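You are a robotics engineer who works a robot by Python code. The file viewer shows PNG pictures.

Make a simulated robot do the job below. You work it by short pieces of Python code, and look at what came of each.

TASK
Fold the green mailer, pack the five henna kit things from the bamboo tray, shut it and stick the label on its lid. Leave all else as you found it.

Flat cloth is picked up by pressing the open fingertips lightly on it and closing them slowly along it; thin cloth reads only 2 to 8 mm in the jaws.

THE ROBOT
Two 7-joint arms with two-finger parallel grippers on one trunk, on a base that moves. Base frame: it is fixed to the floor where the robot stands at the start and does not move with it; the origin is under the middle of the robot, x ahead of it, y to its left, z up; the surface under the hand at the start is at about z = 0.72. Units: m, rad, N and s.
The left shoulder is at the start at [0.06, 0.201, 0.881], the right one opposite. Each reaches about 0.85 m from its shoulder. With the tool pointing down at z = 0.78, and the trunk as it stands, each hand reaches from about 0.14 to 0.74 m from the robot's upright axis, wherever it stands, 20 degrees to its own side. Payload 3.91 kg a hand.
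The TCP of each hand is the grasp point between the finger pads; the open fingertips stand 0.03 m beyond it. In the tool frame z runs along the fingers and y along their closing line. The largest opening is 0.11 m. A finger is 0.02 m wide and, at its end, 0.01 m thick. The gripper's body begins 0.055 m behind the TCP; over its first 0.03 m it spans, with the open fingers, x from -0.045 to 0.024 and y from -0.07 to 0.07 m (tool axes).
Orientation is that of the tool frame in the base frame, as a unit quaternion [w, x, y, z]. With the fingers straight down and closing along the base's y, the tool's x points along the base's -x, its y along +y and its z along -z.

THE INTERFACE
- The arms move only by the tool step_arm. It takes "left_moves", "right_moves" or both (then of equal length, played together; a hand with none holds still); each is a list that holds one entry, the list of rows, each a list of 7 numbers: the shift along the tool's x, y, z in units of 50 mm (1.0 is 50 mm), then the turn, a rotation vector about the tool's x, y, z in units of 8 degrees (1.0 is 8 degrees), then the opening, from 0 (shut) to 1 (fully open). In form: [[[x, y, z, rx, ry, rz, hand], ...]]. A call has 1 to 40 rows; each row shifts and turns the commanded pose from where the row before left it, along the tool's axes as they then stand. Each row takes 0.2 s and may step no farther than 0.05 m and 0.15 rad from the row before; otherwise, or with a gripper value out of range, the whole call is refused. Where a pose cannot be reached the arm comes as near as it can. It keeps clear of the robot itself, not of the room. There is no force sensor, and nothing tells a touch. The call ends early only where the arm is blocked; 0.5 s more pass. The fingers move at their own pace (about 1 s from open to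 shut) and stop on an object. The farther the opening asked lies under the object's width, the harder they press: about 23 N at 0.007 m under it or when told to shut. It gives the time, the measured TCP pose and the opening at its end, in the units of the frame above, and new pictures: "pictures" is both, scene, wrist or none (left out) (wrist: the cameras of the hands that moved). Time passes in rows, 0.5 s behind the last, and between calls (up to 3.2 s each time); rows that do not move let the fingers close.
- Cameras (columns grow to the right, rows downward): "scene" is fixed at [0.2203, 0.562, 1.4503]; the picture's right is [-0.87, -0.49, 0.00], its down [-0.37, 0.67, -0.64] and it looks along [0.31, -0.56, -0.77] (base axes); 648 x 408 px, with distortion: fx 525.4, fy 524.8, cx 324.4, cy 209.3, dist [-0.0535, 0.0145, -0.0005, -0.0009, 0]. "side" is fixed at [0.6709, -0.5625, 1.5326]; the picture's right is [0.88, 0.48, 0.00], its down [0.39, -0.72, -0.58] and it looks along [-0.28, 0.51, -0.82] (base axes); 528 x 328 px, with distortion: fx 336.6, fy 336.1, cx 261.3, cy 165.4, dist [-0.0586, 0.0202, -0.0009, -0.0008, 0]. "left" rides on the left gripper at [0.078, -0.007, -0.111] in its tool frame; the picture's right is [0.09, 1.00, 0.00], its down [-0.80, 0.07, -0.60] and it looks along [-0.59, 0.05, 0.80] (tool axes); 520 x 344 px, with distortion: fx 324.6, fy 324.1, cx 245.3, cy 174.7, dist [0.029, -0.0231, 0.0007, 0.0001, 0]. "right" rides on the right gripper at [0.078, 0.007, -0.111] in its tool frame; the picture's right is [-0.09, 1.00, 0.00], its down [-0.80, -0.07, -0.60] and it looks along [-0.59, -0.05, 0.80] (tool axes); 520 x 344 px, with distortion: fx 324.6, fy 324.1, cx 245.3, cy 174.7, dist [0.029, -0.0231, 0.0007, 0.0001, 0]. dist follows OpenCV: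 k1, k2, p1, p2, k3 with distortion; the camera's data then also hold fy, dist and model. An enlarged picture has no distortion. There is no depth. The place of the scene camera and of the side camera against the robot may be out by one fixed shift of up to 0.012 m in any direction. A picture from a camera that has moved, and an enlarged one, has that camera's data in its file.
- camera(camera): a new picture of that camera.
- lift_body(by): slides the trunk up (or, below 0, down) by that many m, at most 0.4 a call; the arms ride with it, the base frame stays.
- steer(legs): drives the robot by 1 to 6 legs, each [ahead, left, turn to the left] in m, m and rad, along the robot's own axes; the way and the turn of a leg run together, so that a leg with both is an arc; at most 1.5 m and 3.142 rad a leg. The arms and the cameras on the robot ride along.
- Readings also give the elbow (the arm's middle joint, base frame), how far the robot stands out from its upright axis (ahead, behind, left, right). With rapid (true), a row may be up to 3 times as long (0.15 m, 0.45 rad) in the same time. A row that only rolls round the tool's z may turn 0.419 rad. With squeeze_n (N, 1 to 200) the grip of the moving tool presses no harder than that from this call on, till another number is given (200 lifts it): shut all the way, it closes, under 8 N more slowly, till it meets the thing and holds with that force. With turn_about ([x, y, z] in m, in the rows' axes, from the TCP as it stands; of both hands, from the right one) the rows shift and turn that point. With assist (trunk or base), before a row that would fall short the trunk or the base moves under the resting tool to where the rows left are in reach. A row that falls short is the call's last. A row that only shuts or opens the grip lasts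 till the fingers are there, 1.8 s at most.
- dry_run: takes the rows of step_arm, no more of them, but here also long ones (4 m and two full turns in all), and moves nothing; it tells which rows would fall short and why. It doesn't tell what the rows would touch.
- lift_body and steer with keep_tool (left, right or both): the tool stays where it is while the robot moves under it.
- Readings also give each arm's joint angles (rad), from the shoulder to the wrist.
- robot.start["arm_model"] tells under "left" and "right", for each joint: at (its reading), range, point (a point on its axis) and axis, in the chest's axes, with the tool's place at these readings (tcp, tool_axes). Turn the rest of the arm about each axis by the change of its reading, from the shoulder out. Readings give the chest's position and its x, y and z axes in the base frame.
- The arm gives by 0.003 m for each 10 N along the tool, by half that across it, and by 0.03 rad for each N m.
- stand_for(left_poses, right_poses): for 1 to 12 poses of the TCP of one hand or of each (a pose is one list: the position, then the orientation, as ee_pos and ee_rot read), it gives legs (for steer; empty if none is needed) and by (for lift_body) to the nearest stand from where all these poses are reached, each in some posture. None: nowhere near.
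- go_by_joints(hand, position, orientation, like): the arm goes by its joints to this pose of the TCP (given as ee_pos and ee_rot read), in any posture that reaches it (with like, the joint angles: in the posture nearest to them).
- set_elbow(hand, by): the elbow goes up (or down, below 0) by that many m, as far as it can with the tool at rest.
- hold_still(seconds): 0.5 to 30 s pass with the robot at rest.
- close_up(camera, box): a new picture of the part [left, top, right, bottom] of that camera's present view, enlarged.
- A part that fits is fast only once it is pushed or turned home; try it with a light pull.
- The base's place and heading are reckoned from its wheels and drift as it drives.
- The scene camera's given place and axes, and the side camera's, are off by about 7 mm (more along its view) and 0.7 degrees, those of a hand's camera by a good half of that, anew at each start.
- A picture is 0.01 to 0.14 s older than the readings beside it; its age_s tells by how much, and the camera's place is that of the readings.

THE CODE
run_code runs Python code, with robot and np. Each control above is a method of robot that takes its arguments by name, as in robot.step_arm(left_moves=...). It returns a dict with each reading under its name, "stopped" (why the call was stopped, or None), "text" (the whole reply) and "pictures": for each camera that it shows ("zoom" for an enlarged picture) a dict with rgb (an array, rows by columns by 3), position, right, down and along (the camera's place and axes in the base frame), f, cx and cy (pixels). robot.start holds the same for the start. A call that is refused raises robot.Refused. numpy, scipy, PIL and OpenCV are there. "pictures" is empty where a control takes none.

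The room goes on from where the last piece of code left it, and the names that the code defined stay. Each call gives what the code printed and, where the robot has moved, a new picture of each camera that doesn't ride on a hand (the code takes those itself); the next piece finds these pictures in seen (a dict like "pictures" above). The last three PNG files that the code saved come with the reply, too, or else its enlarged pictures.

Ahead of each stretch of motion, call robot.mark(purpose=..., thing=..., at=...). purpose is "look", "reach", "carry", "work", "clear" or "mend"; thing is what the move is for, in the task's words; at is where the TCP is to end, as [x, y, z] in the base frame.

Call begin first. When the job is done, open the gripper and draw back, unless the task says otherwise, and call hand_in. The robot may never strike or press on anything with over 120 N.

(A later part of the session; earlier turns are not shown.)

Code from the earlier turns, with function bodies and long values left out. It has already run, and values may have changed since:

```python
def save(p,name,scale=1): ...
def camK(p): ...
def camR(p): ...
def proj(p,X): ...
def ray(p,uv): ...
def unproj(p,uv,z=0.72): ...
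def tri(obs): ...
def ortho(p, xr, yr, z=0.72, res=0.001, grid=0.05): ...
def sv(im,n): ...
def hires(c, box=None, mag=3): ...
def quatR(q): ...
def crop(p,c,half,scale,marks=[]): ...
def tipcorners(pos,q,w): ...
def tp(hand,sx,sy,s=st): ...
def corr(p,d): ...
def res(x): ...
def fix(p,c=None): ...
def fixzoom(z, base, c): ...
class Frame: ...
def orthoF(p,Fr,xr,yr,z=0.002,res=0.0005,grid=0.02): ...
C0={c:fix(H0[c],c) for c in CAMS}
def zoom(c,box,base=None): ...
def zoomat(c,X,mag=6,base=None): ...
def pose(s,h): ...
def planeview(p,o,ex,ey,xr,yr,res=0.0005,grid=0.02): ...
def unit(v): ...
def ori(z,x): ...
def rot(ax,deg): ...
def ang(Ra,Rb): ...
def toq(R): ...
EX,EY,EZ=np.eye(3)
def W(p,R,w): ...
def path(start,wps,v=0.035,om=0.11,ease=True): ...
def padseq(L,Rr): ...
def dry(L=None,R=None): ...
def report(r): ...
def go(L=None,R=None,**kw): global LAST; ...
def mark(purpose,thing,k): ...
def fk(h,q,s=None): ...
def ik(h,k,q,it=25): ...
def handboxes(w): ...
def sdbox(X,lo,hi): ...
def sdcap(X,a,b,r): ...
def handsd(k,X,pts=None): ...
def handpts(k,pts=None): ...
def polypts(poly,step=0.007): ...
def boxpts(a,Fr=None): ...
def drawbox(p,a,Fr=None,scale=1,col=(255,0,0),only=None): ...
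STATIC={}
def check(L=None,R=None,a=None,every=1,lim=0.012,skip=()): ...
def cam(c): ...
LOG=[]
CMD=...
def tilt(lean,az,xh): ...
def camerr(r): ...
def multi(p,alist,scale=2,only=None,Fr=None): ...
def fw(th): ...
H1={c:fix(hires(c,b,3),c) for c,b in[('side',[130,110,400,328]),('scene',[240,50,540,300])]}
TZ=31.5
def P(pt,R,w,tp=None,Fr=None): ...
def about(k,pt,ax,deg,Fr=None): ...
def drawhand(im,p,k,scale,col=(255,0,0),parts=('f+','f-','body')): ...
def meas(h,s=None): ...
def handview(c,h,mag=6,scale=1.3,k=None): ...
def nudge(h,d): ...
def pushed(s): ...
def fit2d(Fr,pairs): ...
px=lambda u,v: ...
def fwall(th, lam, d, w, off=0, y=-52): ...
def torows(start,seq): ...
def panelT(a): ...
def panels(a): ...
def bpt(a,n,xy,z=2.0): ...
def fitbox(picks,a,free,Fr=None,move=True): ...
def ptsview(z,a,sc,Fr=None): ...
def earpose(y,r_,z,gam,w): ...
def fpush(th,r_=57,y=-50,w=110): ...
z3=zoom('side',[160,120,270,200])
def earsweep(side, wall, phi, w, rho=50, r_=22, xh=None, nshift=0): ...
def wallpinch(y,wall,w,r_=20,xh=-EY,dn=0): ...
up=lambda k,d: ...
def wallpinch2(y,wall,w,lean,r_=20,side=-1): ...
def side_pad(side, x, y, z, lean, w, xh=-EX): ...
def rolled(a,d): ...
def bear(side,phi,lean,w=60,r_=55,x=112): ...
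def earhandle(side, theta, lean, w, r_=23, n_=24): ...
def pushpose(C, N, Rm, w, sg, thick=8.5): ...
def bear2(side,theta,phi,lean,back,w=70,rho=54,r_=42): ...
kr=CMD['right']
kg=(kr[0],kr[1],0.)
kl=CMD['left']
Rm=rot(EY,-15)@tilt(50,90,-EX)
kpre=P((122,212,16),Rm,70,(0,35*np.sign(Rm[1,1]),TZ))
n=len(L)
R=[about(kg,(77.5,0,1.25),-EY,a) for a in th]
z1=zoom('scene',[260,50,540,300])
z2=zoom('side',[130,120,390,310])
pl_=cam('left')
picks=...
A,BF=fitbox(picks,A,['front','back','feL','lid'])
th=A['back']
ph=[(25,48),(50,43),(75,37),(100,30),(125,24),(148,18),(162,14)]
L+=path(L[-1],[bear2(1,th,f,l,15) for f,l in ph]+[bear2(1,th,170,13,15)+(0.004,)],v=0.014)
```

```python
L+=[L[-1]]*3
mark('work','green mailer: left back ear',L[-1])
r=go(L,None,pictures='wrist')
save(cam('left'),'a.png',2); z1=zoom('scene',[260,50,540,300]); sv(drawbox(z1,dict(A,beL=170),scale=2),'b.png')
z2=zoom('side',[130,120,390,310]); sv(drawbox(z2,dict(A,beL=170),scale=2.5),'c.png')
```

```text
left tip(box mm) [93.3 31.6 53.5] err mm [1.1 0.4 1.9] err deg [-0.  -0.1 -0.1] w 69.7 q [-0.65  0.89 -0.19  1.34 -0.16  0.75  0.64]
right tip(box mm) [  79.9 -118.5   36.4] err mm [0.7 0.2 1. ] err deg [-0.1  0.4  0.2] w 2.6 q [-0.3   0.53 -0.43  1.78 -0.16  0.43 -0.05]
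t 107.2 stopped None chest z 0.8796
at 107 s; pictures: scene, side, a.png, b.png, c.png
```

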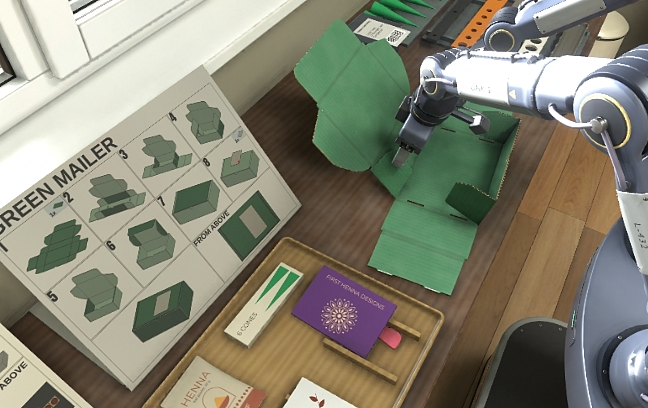

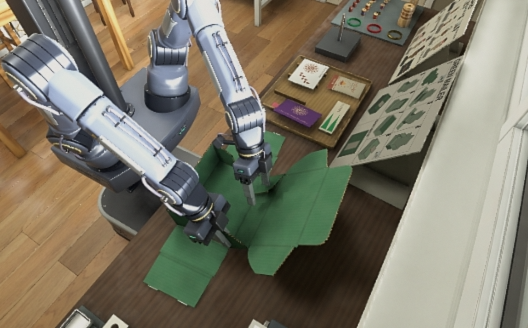

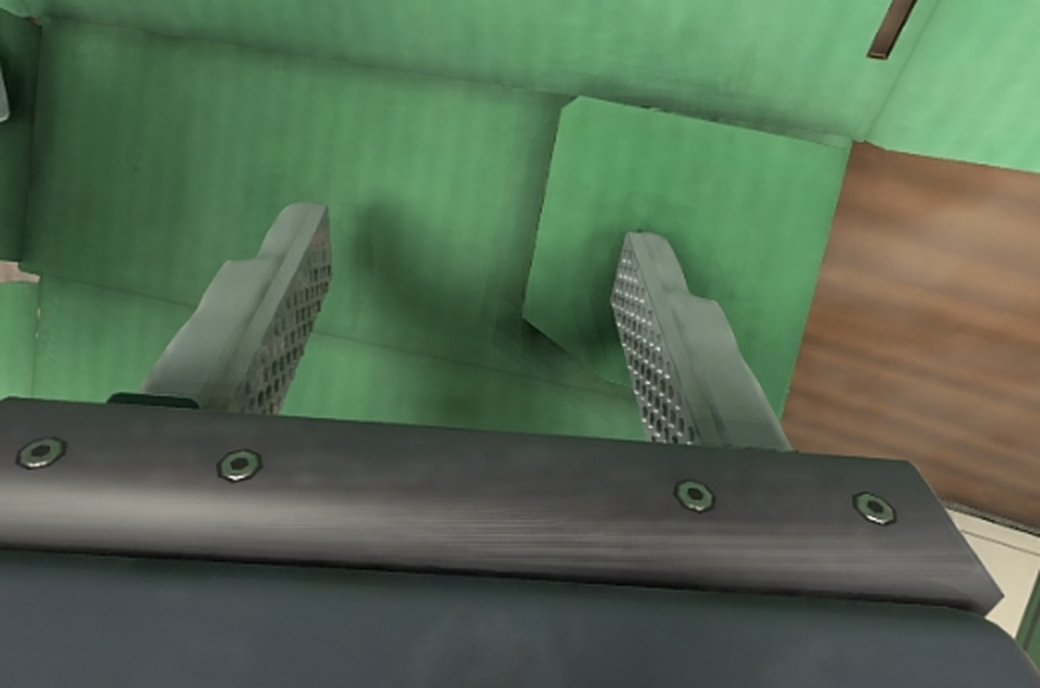

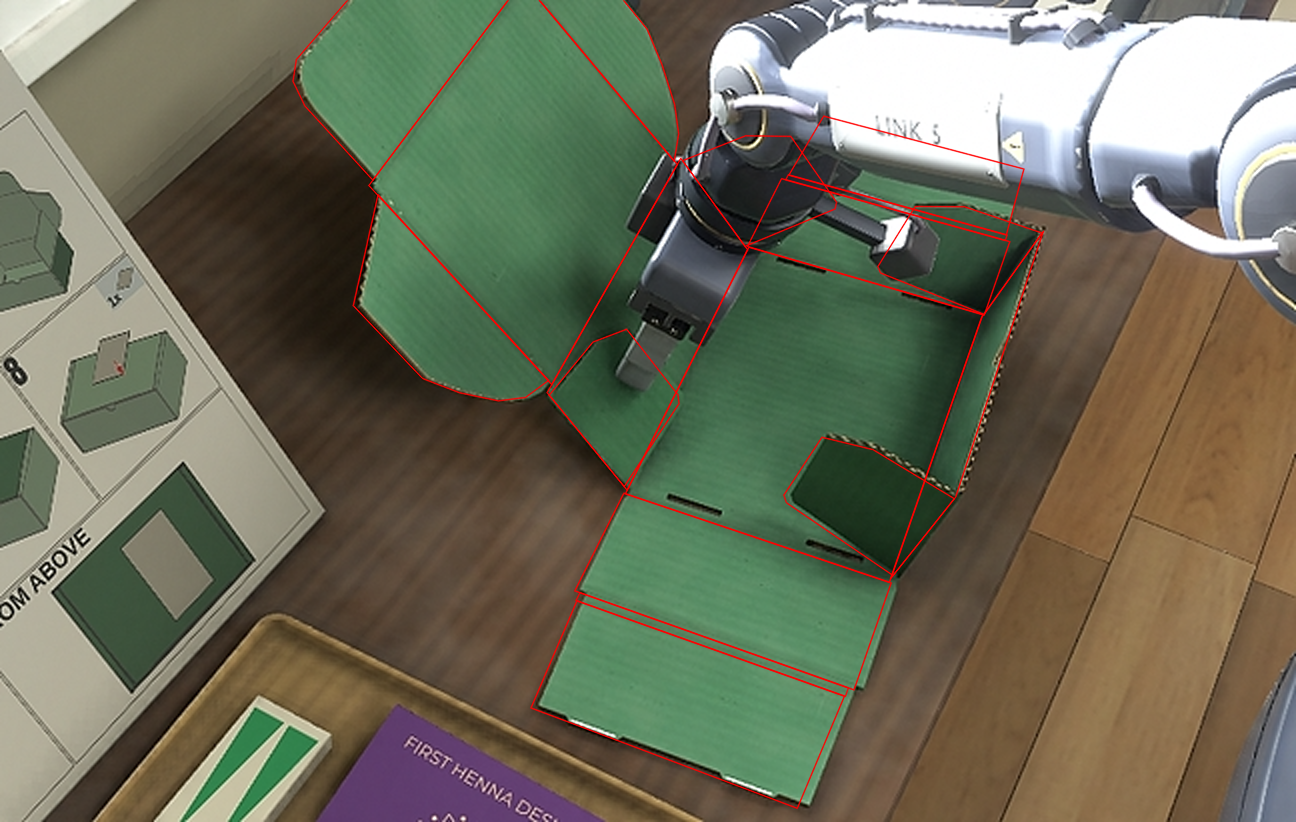

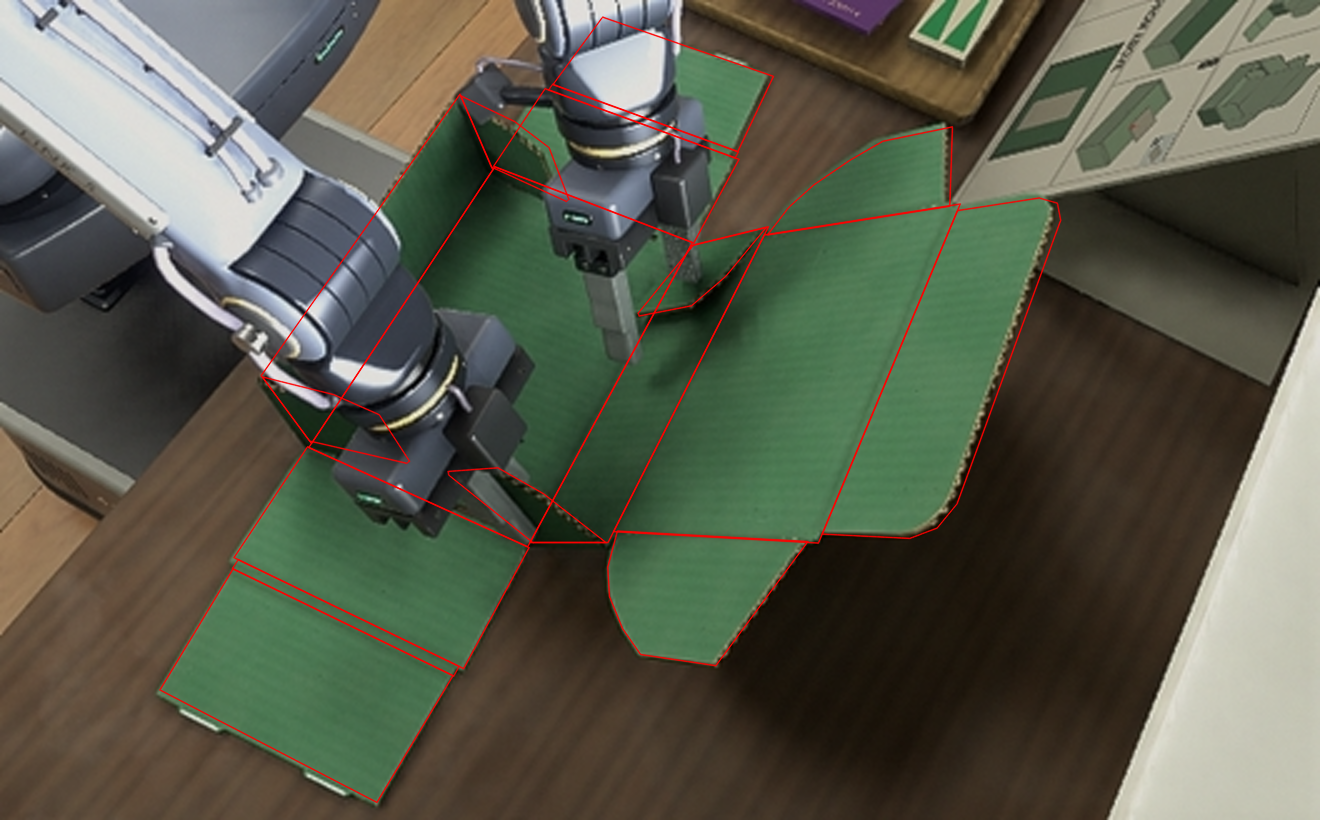

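```python
th=46.0
kh=earhandle(1,th,27,60,r_=5,n_=32)
k100=bear2(1,th,102,4,0)
L=path(CMD['left'],[bear2(1,th,150,11,13),bear2(1,th,125,8,8),k100,(kh[0]-kh[1][:,2]*0.035,kh[1],0.06),kh+(0.012,)],v=0.018)
check(L,None,A,lim=0.015,every=1,skip=('beL','beR')); check(L[-5:],None,dict(A,beL=90),lim=0.015,skip=('beR',)); t=dry(L)
kk=about(kh,(77,0,1.25),-EY,89-th); check([(kk[0],kk[1],0.003)],None,dict(A,back=89,lid=0,beL=90),lim=0.02,skip=('beR','beL'))
```

```text
rows 11 joint margin {'left': [np.float64(0.13), 6, 7], 'right': [np.float64(0.87), 4, 0]} end q {'left': [-0.4, 1.21, -0.13, 0.75, 0.0, 1.74, 0.48], 'right': [-0.3, 0.53, -0.43, 1.78, -0.15, 0.42, -0.05]}
  near: 
rows 5 joint margin {'left': [np.float64(0.13), 6, 1], 'right': [np.float64(0.87), 4, 0]} end q {'left': [-0.39, 1.21, -0.1, 0.75, -0.02, 1.74, 0.48], 'right': [-0.3, 0.53, -0.43, 1.78, -0.15, 0.42, -0.05]}
  near: 
dry 11 rows: every row is in reach
rows 1 joint margin {'left': [np.float64(1.01), 4, 0], 'right': [np.float64(0.87), 4, 0]} end q {'left': [-0.79, 0.84, -0.38, 1.65, -0.3, 0.65, 0.79], 'right': [-0.3, 0.53, -0.43, 1.78, -0.15, 0.42, -0.05]}
  near: right/pod/dustR -2.5@0, right/pod/lid -2.1@0, right/f+/back -1.7@0, right/F+/back -1.7@0, right/F-/back 1.7@0, right/f-/back 1.7@0, left/f+/outL 4.3@0, left/f-/base 4.5@0, left/f+/base 4.7@0, left/table 5.5@0, left/f-/outL 6.2@0, right/F+/lid 7.1@0, right/F+/dustR 8.4@0, right/F-/dustR 9.5@0, right/F-/lid 11.2@0, right/body/dustR 13.9@0, right/body/lid 13.9@0, left/pod/dustL 15.1@0, left/pod/lid 15.2@0, left/body/feL 19.3@0
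at 107 s; pictures: scene, side
```

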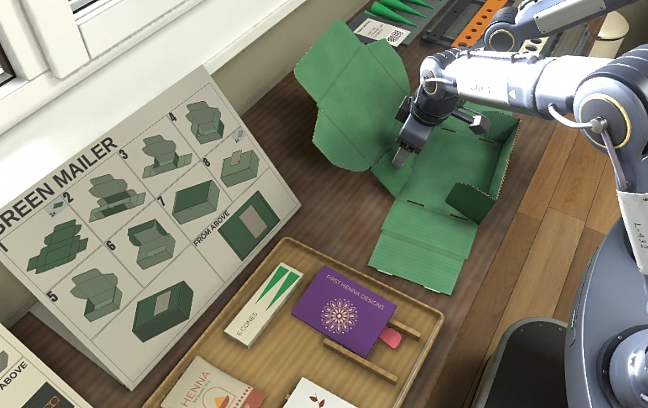

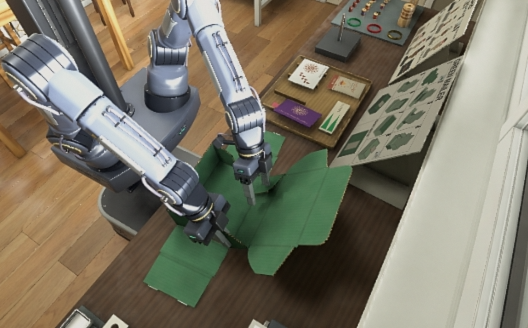

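```python
kh=earhandle(1,th,27,60,r_=3.2,n_=32)
L=path(CMD['left'],[bear2(1,th,150,11,13),bear2(1,th,125,8,8),k100,(kh[0]-kh[1][:,2]*0.035,kh[1],0.06),kh+(0.012,)],v=0.018)
mark('reach','green mailer: left back ear',kh)
r=go(L,None,pictures='wrist')
sv(drawbox(cam('left'),dict(A,beL=90),scale=2),'a.png'); z1=zoom('scene',[300,90,540,300]); sv(drawbox(z1,dict(A,beL=90),scale=2),'b.png')
```

```text
left tip(box mm) [ 57.2 118.   28.4] err mm [0.2 1.  1.4] err deg [ 0.  -0.2  0. ] w 60.5 q [-0.4   1.19 -0.13  0.78 -0.    1.72  0.48]
right tip(box mm) [  79.9 -118.5   36.4] err mm [0.7 0.2 1. ] err deg [-0.1  0.4  0.2] w 2.6 q [-0.31  0.52 -0.43  1.78 -0.16  0.43 -0.05]
t 109.8 stopped None chest z 0.8796
at 110 s; pictures: scene, side, a.png, b.png
```

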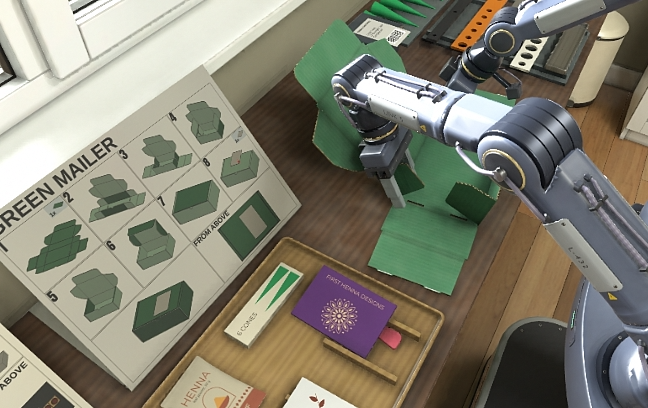

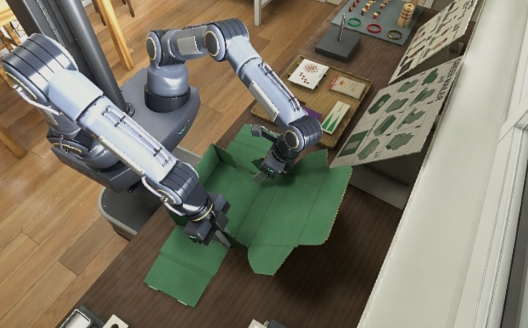

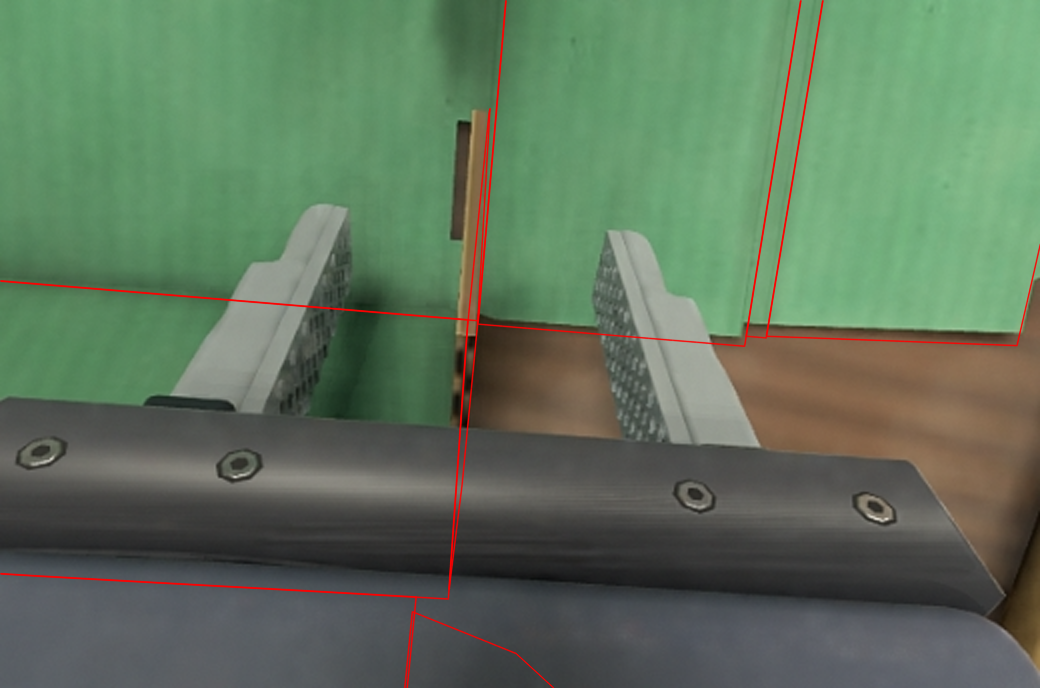

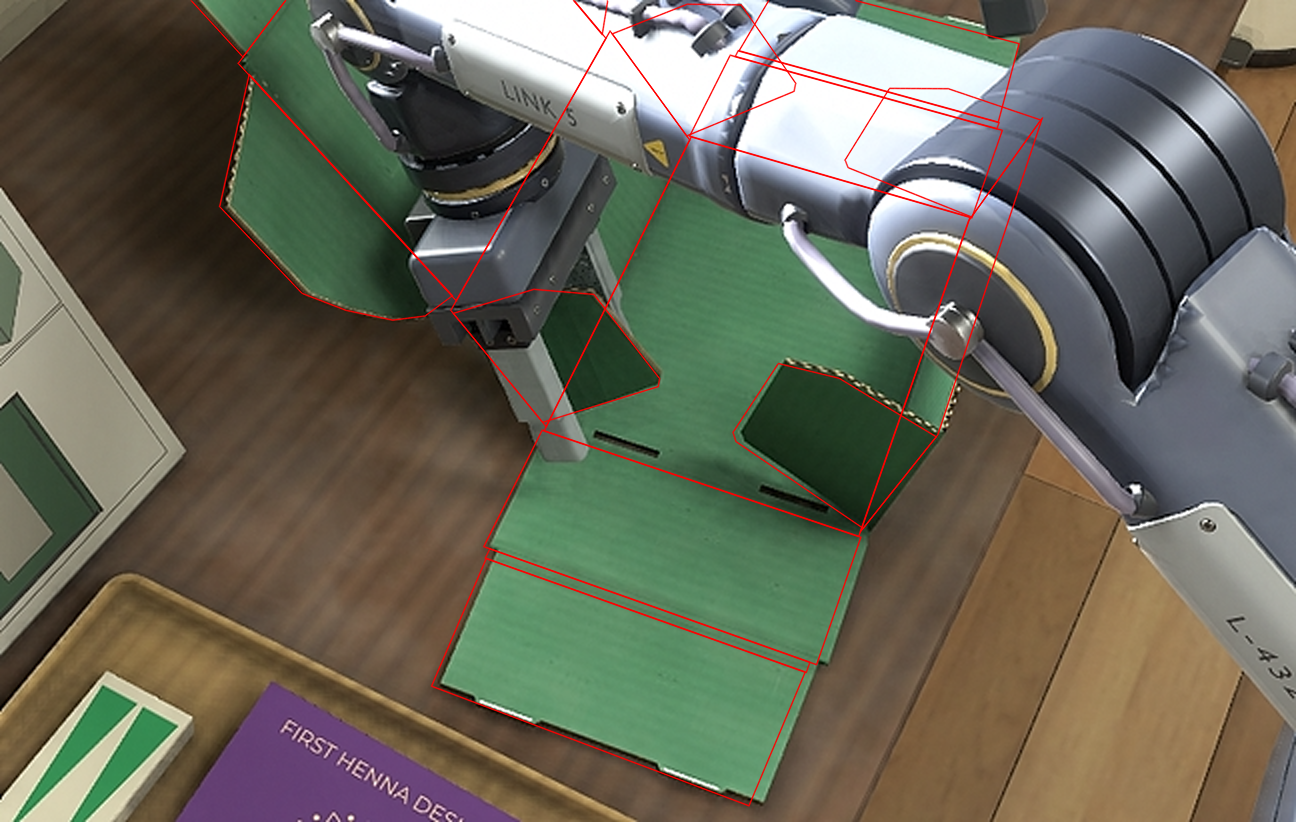

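```python
o=BF.w([0.077,-0.117,0]); Q=rot(EZ,0.6); o2=o+Q@(BF.o-o); BF=Frame(o2[0],o2[1],np.degrees(BF.a)+0.6,z=0.718); print(BF)
a=ortho(C0['right'],[0.2,0.62],[-0.75,-0.45],z=0.745,res=0.0006)
sM=fix(LOG[0][2] and seen['scene'],'scene') if False else cam('scene')
b=ortho(H1['scene'],[0.2,0.62],[-0.75,-0.45],z=0.745,res=0.0006); c=ortho(C0['side'],[0.2,0.62],[-0.75,-0.45],z=0.745,res=0.0006)
b=ortho(sM,[0.2,0.62],[-0.75,-0.45],z=0.745,res=0.0006)
sv(np.hstack([a,b,c]),'a.png')
```

```text
Frame(0.3508,-0.2030,4.58)
at 110 s; pictures: a.png
```

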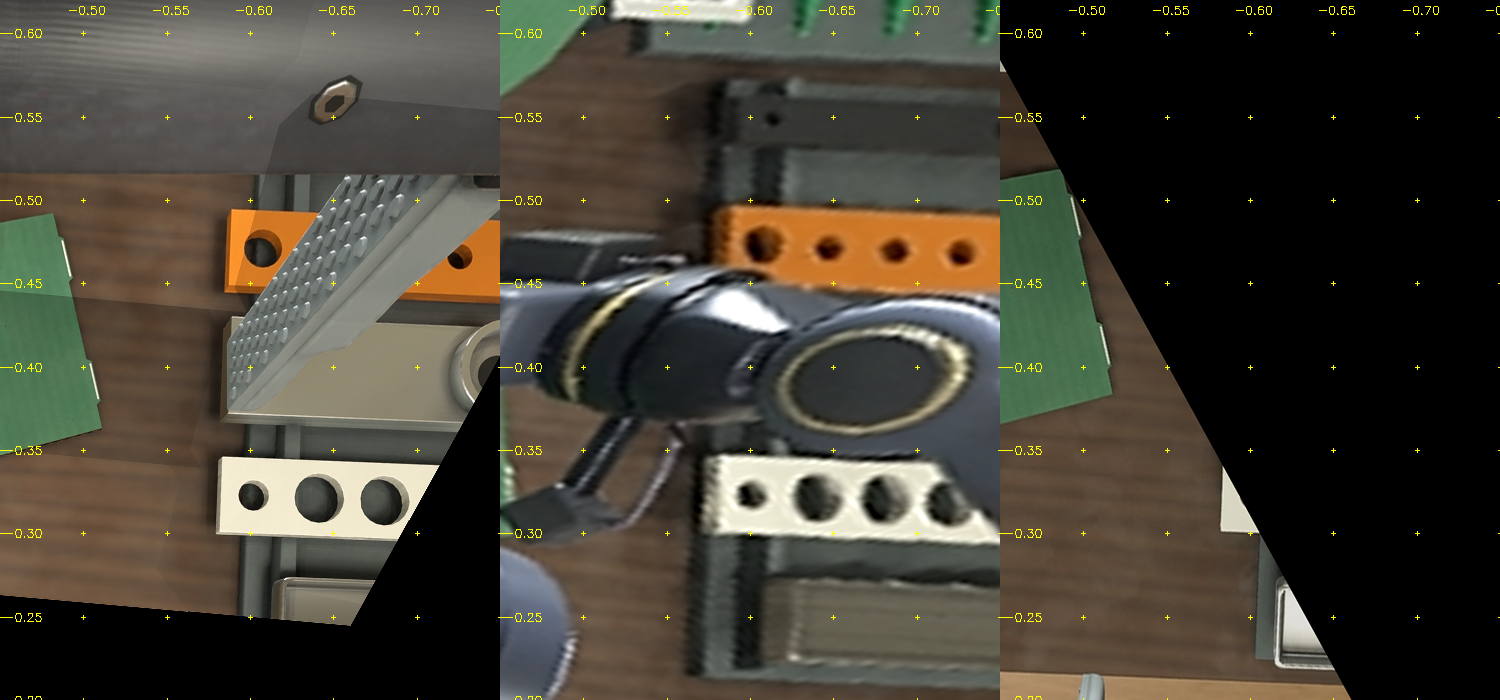

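```python
STATIC['plates']=polypts(np.array([[0.22,-0.58,0.747],[0.57,-0.585,0.747],[0.57,-0.80,0.747],[0.22,-0.80,0.747]]),0.012)
def wing2d(al,ps):
    d=lambda a:np.array([np.cos(np.radians(a)),np.sin(np.radians(a))])
    B=np.array([120,1.25]); S1=B+79*d(al); S2=S1+6*d(al+ps/2); return B,S1,S2,d(al),d(al+ps)
def wingpose(side,al,ps,q,lam,w=None,x=-5,gap=0.3,yaw=0):
    B,S1,S2,u,v=wing2d(al,ps); N=np.array([-v[1],v[0]]); C=S2+q*v-1.25*N
    l=np.radians(lam); c=np.array([-np.cos(l),np.sin(l)]); a=np.array([np.sin(l),np.cos(l)])
    T=C-N*max(0,8.5*c@N)            # inner finger's pad edge
    No=np.array([-u[1],u[0]])
    if w is None: w=((T-B)@No+1.25+gap)/(c@No)   # outer pad's tip edge on the outer wall's face
    O=T-w*c; Rm=tilt(lam,90*side,-EX); sg=np.sign(Rm[:,1]@(EY*side))
    k=P((x,side*T[0],T[1]),Rm,w,(0,-sg*w/2,TZ))
    info=dict(w=round(w,1),T=np.round(T).tolist(),O=np.round(O).tolist(),r_out=round((O-B)@u),gap=round(-(O-B)@No-1.25,1),cornergap=round((S1-O)@c-1.5,1),E=np.round(S2+76*v).tolist())
    return k,info
# frictionless balance: hinge moment 0.095 N m/rad on first loading
for ps in(10,20,30,45,60,75,90,105):
    al=ps
    for _ in range(50):
        F=(0.095*np.radians(ps/2)+0.002*np.cos(np.radians(al+ps)))/0.053
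        al=np.degrees((F*(0.050+0.006*np.cos(np.radians(ps/2))+0.079*np.cos(np.radians(ps)))-0.0065*np.cos(np.radians(al))-0.002*np.cos(np.radians(al+ps)))/0.095)
    print(ps,round(al,1),round(F,2))
KS=[(14,13,52,45,0),(26,25,50,46,20),(38,40,50,48,60),(47,56,50,52,78),(52,72,50,56,78),(55,86,51,58,None),(65,90,53,50,None),(77,93,54,40,None),(89,97,55,30,None),(90,118,56,25,None),(90,138,57,19,None),(90,158,58,10,None),(90,170,58,4,None)]
for k in KS: print(k,wingpose(-1,*k)[1])
```

```text
10 10.5 0.19
20 22.2 0.34
30 32.6 0.49
45 44.5 0.7
60 50.8 0.93
75 50.4 1.15
90 43.2 1.38
105 29.8 1.62
(14, 13, 52, 45, 0) {'w': 0, 'T': [253.0, 38.0], 'O': [253.0, 38.0], 'r_out': 138, 'gap': np.float64(-4.5), 'cornergap': np.float64(25.9), 'E': [270.0, 57.0]}
(26, 25, 50, 46, 20) {'w': 20, 'T': [235.0, 72.0], 'O': [249.0, 58.0], 'r_out': 140, 'gap': np.float64(4.1), 'cornergap': np.float64(22.6), 'E': [244.0, 99.0]}
(38, 40, 50, 48, 60) {'w': 60, 'T': [204.0, 102.0], 'O': [244.0, 58.0], 'r_out': 132, 'gap': np.float64(30.6), 'cornergap': np.float64(34.0), 'E': [201.0, 129.0]}
(47, 56, 50, 52, 78) {'w': 78, 'T': [169.0, 115.0], 'O': [217.0, 53.0], 'r_out': 104, 'gap': np.float64(34.2), 'cornergap': np.float64(29.6), 'E': [158.0, 139.0]}
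(52, 72, 50, 56, 78) {'w': 78, 'T': [142.0, 112.0], 'O': [186.0, 47.0], 'r_out': 76, 'gap': np.float64(22.2), 'cornergap': np.float64(21.6), 'E': [126.0, 133.0]}
(55, 86, 51, 58, None) {'w': np.float64(61.3), 'T': [126.0, 105.0], 'O': [158.0, 53.0], 'r_out': 64, 'gap': np.float64(0.3), 'cornergap': np.float64(5.7), 'E': [105.0, 120.0]}
(65, 90, 53, 50, None) {'w': np.float64(64.9), 'T': [104.0, 102.0], 'O': [146.0, 52.0], 'r_out': 57, 'gap': np.float64(0.3), 'cornergap': np.float64(9.2), 'E': [82.0, 111.0]}
(77, 93, 54, 40, None) {'w': np.float64(67.2), 'T': [81.0, 94.0], 'O': [133.0, 51.0], 'r_out': 51, 'gap': np.float64(0.3), 'cornergap': np.float64(12.6), 'E': [60.0, 96.0]}
(89, 97, 55, 30, None) {'w': np.float64(69.5), 'T': [62.0, 80.0], 'O': [122.0, 45.0], 'r_out': 44, 'gap': np.float64(0.3), 'cornergap': np.float64(16.9), 'E': [41.0, 76.0]}
(90, 118, 56, 25, None) {'w': np.float64(62.6), 'T': [65.0, 58.0], 'O': [122.0, 32.0], 'r_out': 30, 'gap': np.float64(0.3), 'cornergap': np.float64(20.4), 'E': [48.0, 48.0]}
(90, 138, 57, 19, None) {'w': np.float64(48.9), 'T': [75.0, 41.0], 'O': [122.0, 25.0], 'r_out': 24, 'gap': np.float64(0.3), 'cornergap': np.float64(18.0), 'E': [64.0, 26.0]}
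(90, 158, 58, 10, None) {'w': np.float64(30.8), 'T': [91.0, 28.0], 'O': [122.0, 23.0], 'r_out': 21, 'gap': np.float64(0.3), 'cornergap': np.float64(10.0), 'E': [86.0, 11.0]}
(90, 170, 58, 4, None) {'w': np.float64(18.9), 'T': [103.0, 24.0], 'O': [122.0, 23.0], 'r_out': 21, 'gap': np.float64(0.3), 'cornergap': np.float64(4.1), 'E': [101.0, 6.0]}
at 110 s; pictures: none, as the robot has not moved
```

```python
kl=CMD['left']; kg=(kl[0],kl[1],0.); kr=CMD['right']
def tipc(side,s,z,lam=45,w=0,x=-5): return P((x,side*s,z),tilt(lam,90*side,-EX),w)
R=[kr]*4+[(kr[0],kr[1],0.03)]*2+path((kr[0],kr[1],0.03),[(kr[0]-kr[1][:,2]*0.08,kr[1],0.03,0.03),P((15,-215,120),rot(EY,-12)@tilt(25,-90,-EX),10),tipc(-1,305,70),tipc(-1,303,34)+(0.018,)],v=0.034)
n=len(R); print(n)
S=lambda m:(1-np.cos(np.linspace(0,np.pi,m+1)[1:]))/2
ths=np.r_[np.full(11,46.),46+42.5*S(9)]; rolls=np.r_[np.zeros(len(ths)),-10*S(5)]; ths=np.r_[ths,np.full(5,88.5)]
KUP=about(kg,(77,0,1.25),-EY,42.5)
L=[about(about(kg,(77,0,1.25),-EY,t-46),(0,128,0),EX,a) for t,a in zip(ths,rolls)]
A.update(beL=90,beR=88,lid=-2)
def rolled2(a,d): return dict(a,roll=d,z=abs(128*np.sin(np.radians(d))),**({'outL':-d} if d<0 else {'outR':d}))
check(L,R,[rolled2(dict(A,back=t),a) for t,a in zip(ths,rolls)],lim=0.016,every=1,skip=('beL',)); t=dry(L,R)
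```

```text
19
rows 25 joint margin {'left': [np.float64(0.28), 6, 10], 'right': [np.float64(0.16), 6, 16]} end q {'left': [-0.65, 0.75, -0.27, 1.72, -0.24, 0.53, 0.71], 'right': [0.57, 0.88, -0.28, 0.85, 0.48, 1.77, -0.83]}
  near: right/F-/beR -1.1@0, right/f+/beR -1.0@0, right/F+/beR -0.1@0, right/f-/beR 0.2@0, left/f-/base 4.4@20, left/f+/outL 4.6@24, left/f+/base 4.9@19, left/f-/outL 5.1@23, left/table 5.6@19, left/pod/dustL 14.2@0, left/pod/lid 14.5@22
dry 25 rows: every row is in reach
at 110 s; pictures: scene, side
```

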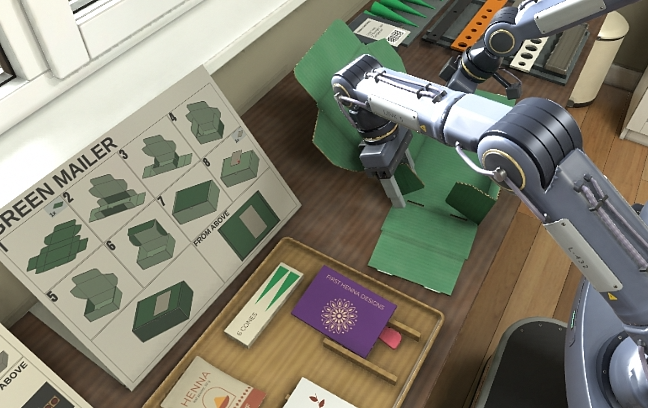

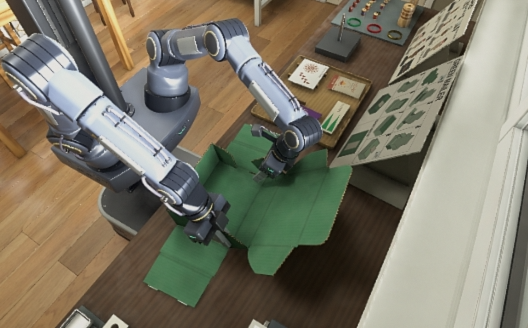

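```python
mark('work','green mailer: back wall',L[-1])
r=go([kg],None)
if 0.001<r['left_width']<0.005:
    r=go(L[4:],R[4:],pictures='wrist')
    A['back']=88.5
    sv(drawbox(cam('right'),rolled2(A,-10),scale=2),'a.png'); z1=zoom('scene',[300,0,560,300]); sv(drawbox(z1,rolled2(A,-10),scale=2),'b.png')
    z2=zoom('side',[130,100,390,310]); sv(drawbox(z2,rolled2(A,-10),scale=2.5),'c.png')
```

```text
left tip(box mm) [ 60.1 117.3  28.1] err mm [0.7 0.3 1.1] err deg [-0.2 -0.3  0.3] w 2.4 q [-0.4   1.19 -0.13  0.78  0.    1.72  0.48]
right tip(box mm) [  79.8 -118.3   36.4] err mm [0.6 0.4 1. ] err deg [-0.   0.4  0.3] w 2.6 q [-0.3   0.52 -0.43  1.78 -0.16  0.43 -0.05]
t 111.0 stopped None chest z 0.8796
left tip(box mm) [ 47.  120.5  11.8] err mm [0.6 1.5 1.7] err deg [0.2 0.2 0. ] w 2.4 q [-0.65  0.74 -0.27  1.73 -0.25  0.53  0.71]
right tip(box mm) [  -4.1 -303.2   34.1] err mm [ 1.   0.9 -1. ] err deg [-0.   0.   0.1] w 0.0 q [ 0.54  0.88 -0.33  0.86  0.52  1.78 -0.85]
t 115.9 stopped None chest z 0.8801
at 116 s; pictures: scene, side, a.png, b.png, c.png
```

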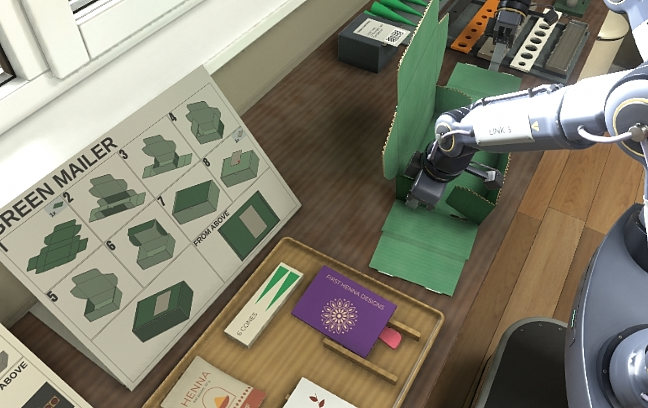

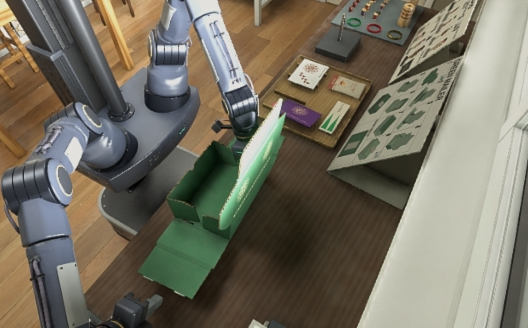

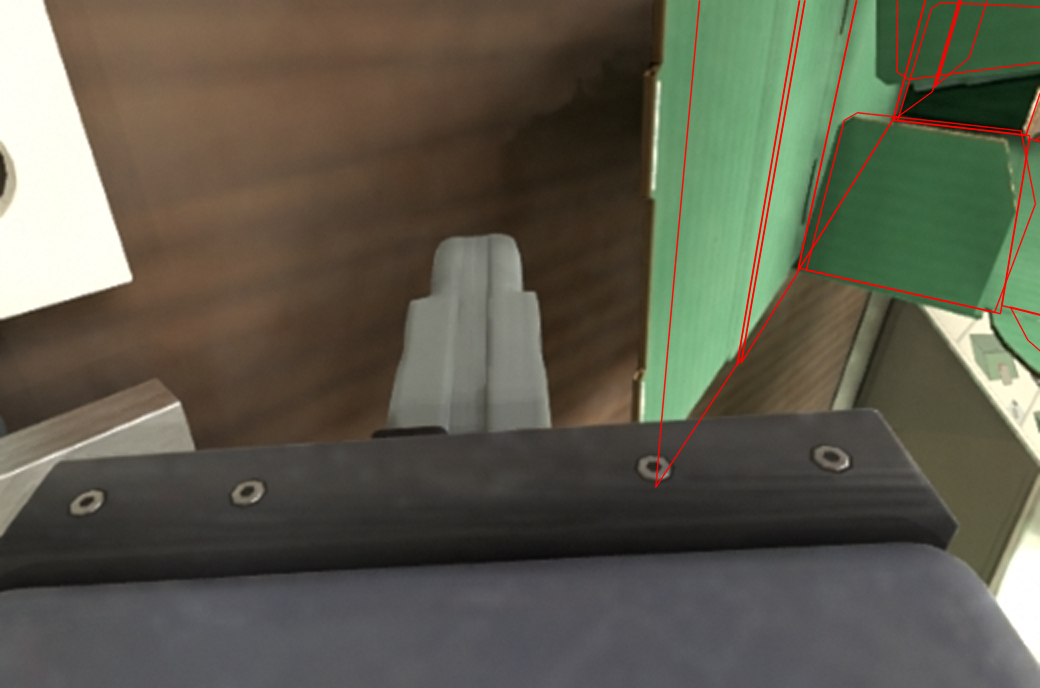

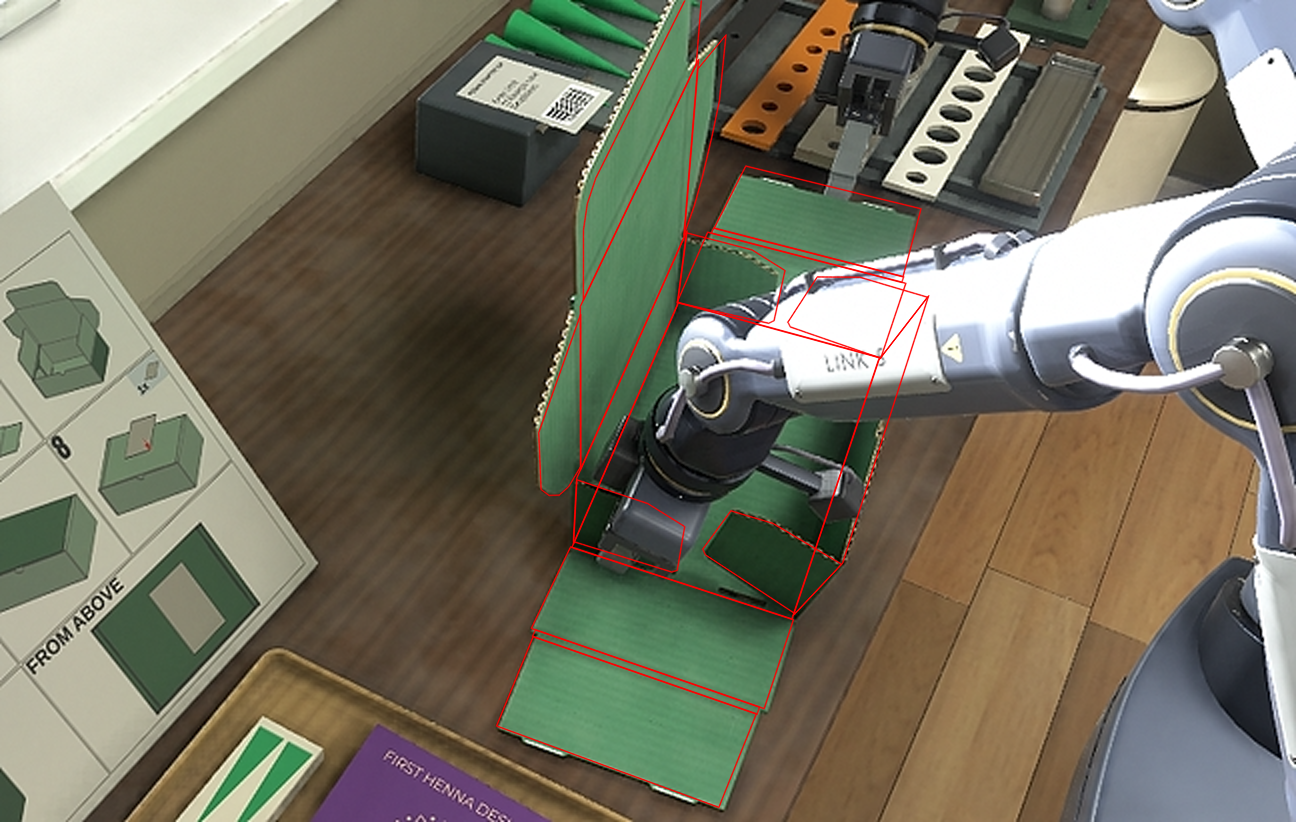

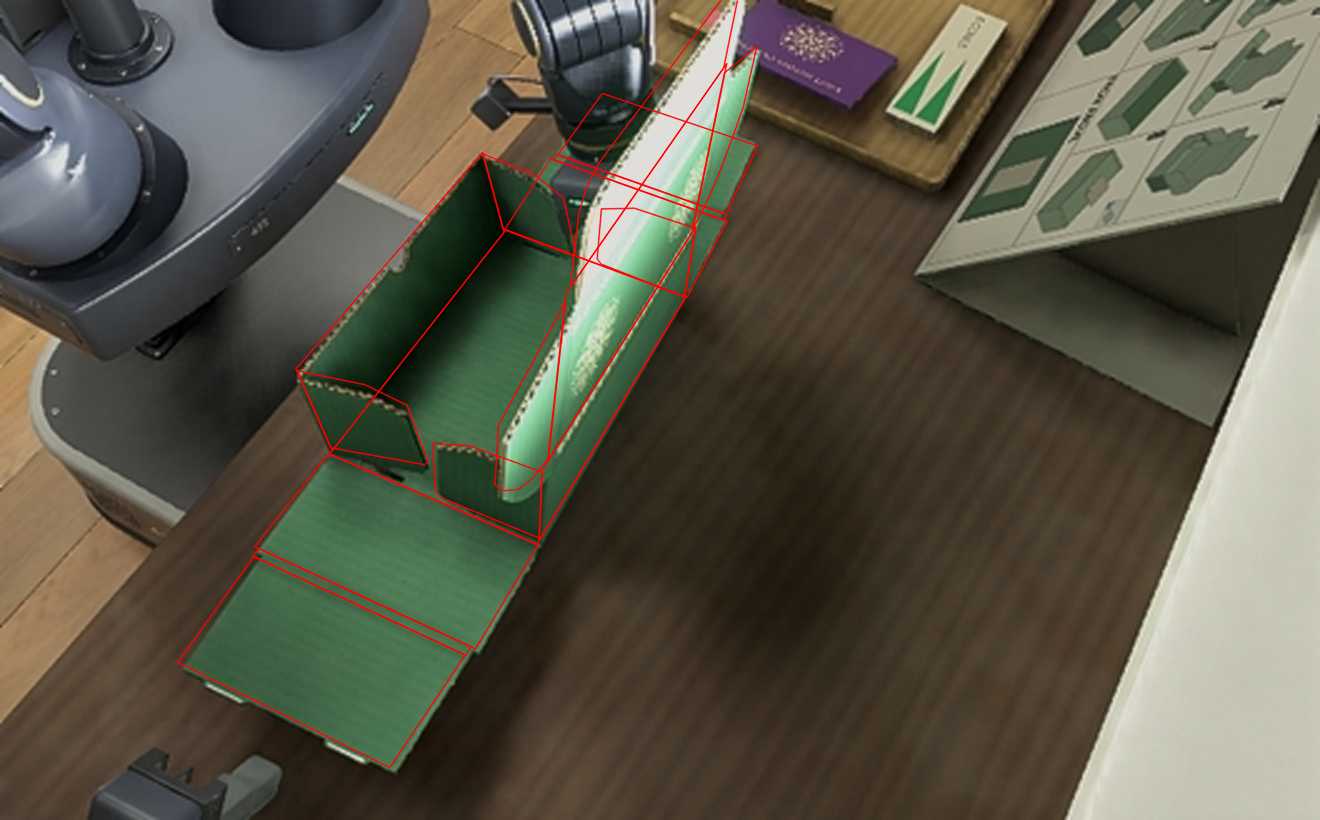

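```python
WP=lambda *k,**kw:wingpose(-1,*k,**kw)[0]
R=path(CMD['right'],[tipc(-1,262,24)],v=0.016); n0=len(R)
R+=path(R[-1],[WP(14,13,52,45,0)+(0.004,),WP(26,25,50,46,20),WP(38,40,50,48,60),WP(47,56,50,52,78)],v=0.013)
KH=(KUP[0]-[0,0,0.0012],KUP[1],0.)
L=[CMD['left']]*n0+[about(KUP,(0,128,0),EX,a) for a in -10*(1-S(5))]+[KH]
check(L,R,dict(A),lim=0.016,every=1,skip=('beL','inR','outR','spR')); t=dry(L,R)
mark('work','green mailer: right side wall',R[-1])
r=go(L,R,pictures='wrist')
def look3(a,h='right',b1=[330,20,560,260],b2=[130,150,330,310]):
    global z1,z2,z3
    z3=cam(h); sv(drawbox(z3,a,scale=2),'a.png'); z1=zoom('scene',b1); sv(drawbox(z1,a,scale=2),'b.png'); z2=zoom('side',b2); sv(drawbox(z2,a,scale=2.5),'c.png')
look3(dict(A,outR=47,inR=56))
```

```text
rows 14 joint margin {'left': [np.float64(0.93), 4, 2], 'right': [np.float64(0.27), 6, 0]} end q {'left': [-0.78, 0.84, -0.36, 1.64, -0.31, 0.67, 0.8], 'right': [0.43, 0.67, -0.2, 1.22, 0.53, 1.65, -0.74]}
  near: left/f-/base 3.5@8, left/f+/outL 3.6@8, left/f+/base 3.8@8, left/table 4.4@8, left/f-/outL 4.5@8, left/pod/dustL 14.0@3, left/pod/lid 14.4@8
dry 14 rows: every row is in reach
left tip(box mm) [ 46.8 117.8  10.1] err mm [0.2 0.8 2.9] err deg [-0.3 -0.3  0. ] w 2.4 q [-0.78  0.83 -0.36  1.65 -0.31  0.66  0.8 ]
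right tip(box mm) [  -3.  -195.3   84.9] err mm [ 2.1 -1.2  0.1] err deg [0.  0.4 0.1] w 77.9 q [ 0.38  0.68 -0.27  1.22  0.57  1.66 -0.76]
t 119.1 stopped None chest z 0.881
at 119 s; pictures: scene, side, a.png, b.png, c.png
```

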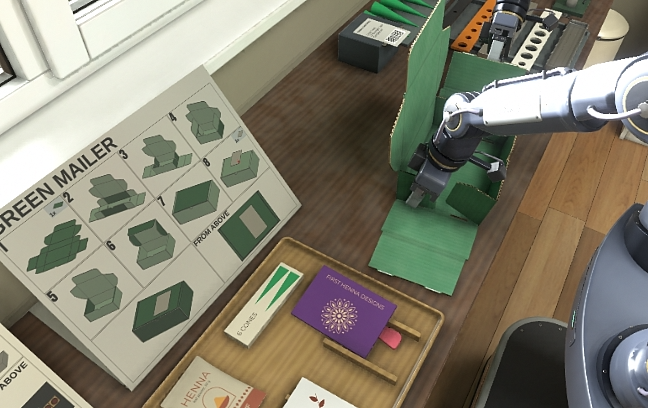

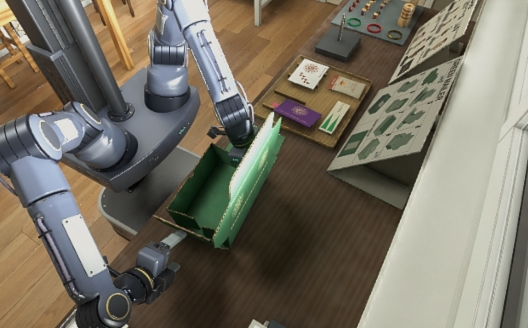

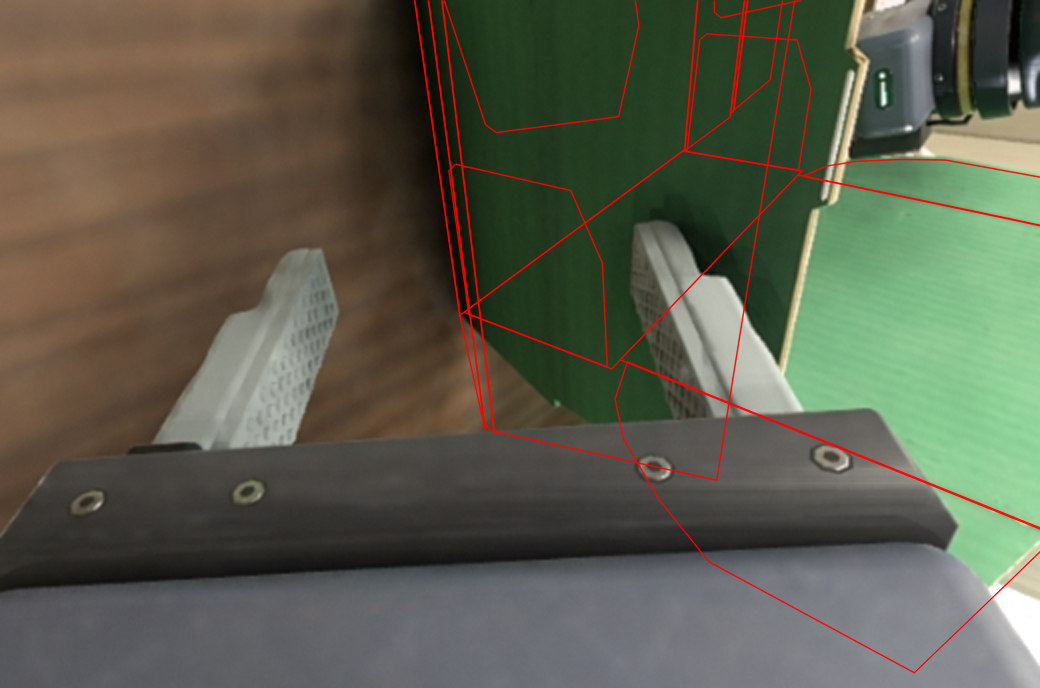

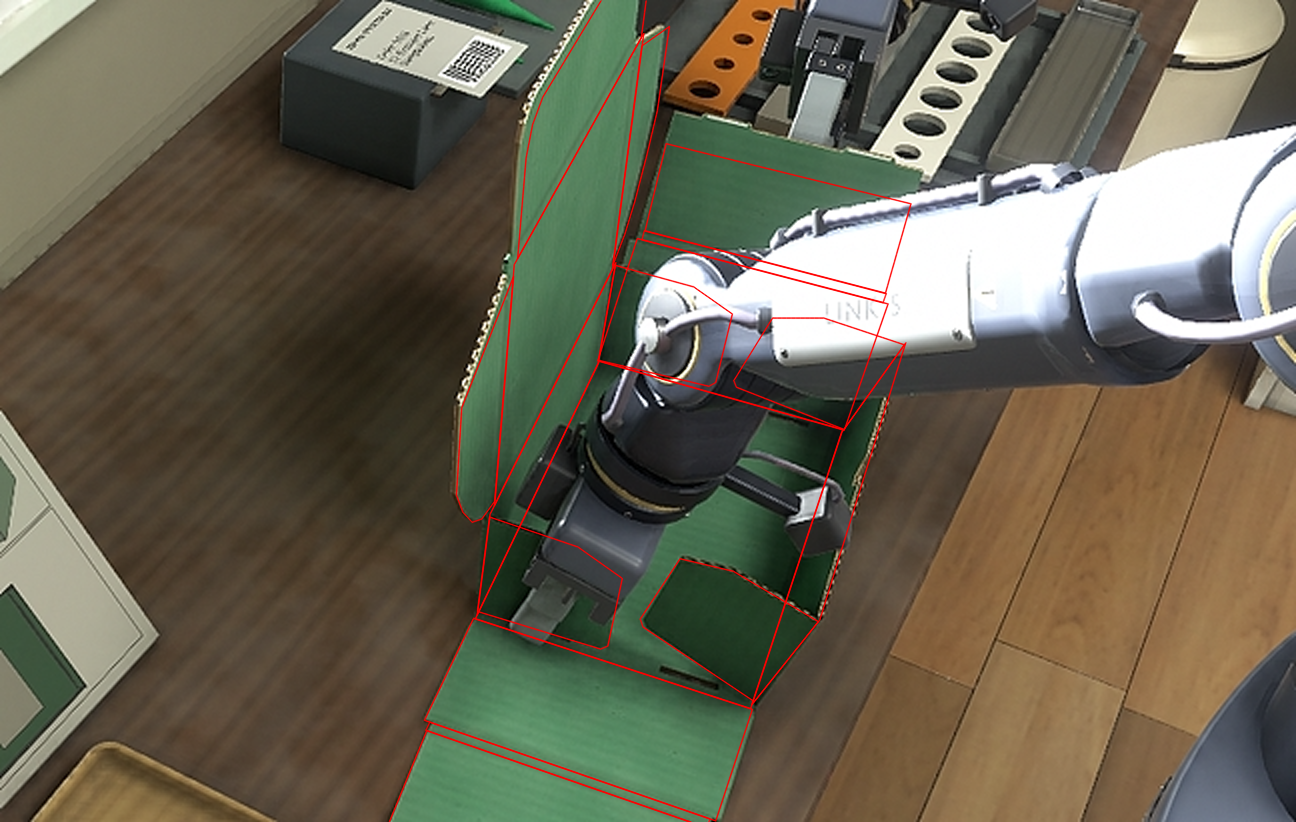

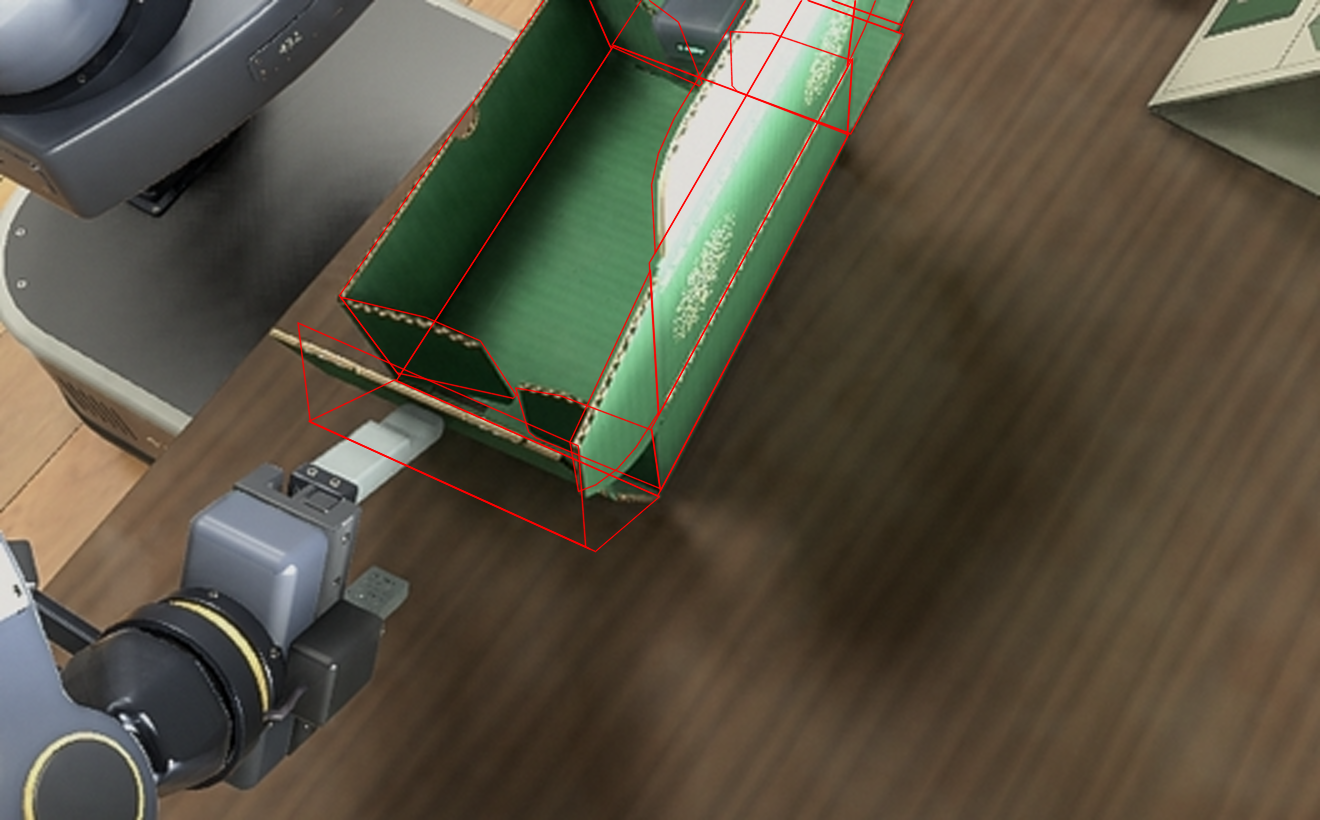

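```python
picks=[(z3,2,'outR',(78,-199,0),(555,405)),(z2,2.5,'inR',(-71.2,-281,1.2),(272,332)),(z1,2,'inR',(71.2,-281),(673,113)),(z1,2,'inR',(-71.2,-281),(921,170)),(z1,2,'outR',(78,-199),(628,240)),(z3,2,'inR',(-26,-281,0),(813,208))]
A2,_=fitbox(picks,dict(A,outR=65,inR=12),['outR','inR'],move=False)
sv(drawbox(z3,A2,scale=2,only=['outR','spR','inR']),'a.png')
```

```text
shift [0. 0. 0.] Frame(0.3508,-0.2030,4.58) {'outR': 68.7, 'inR': 6.0} res mm [ 0.4  1.1  0.  -0.9  1.6 -1.8  1.  -0.3  1.3 -0.2  0.7  0.9]
at 119 s; pictures: a.png
```

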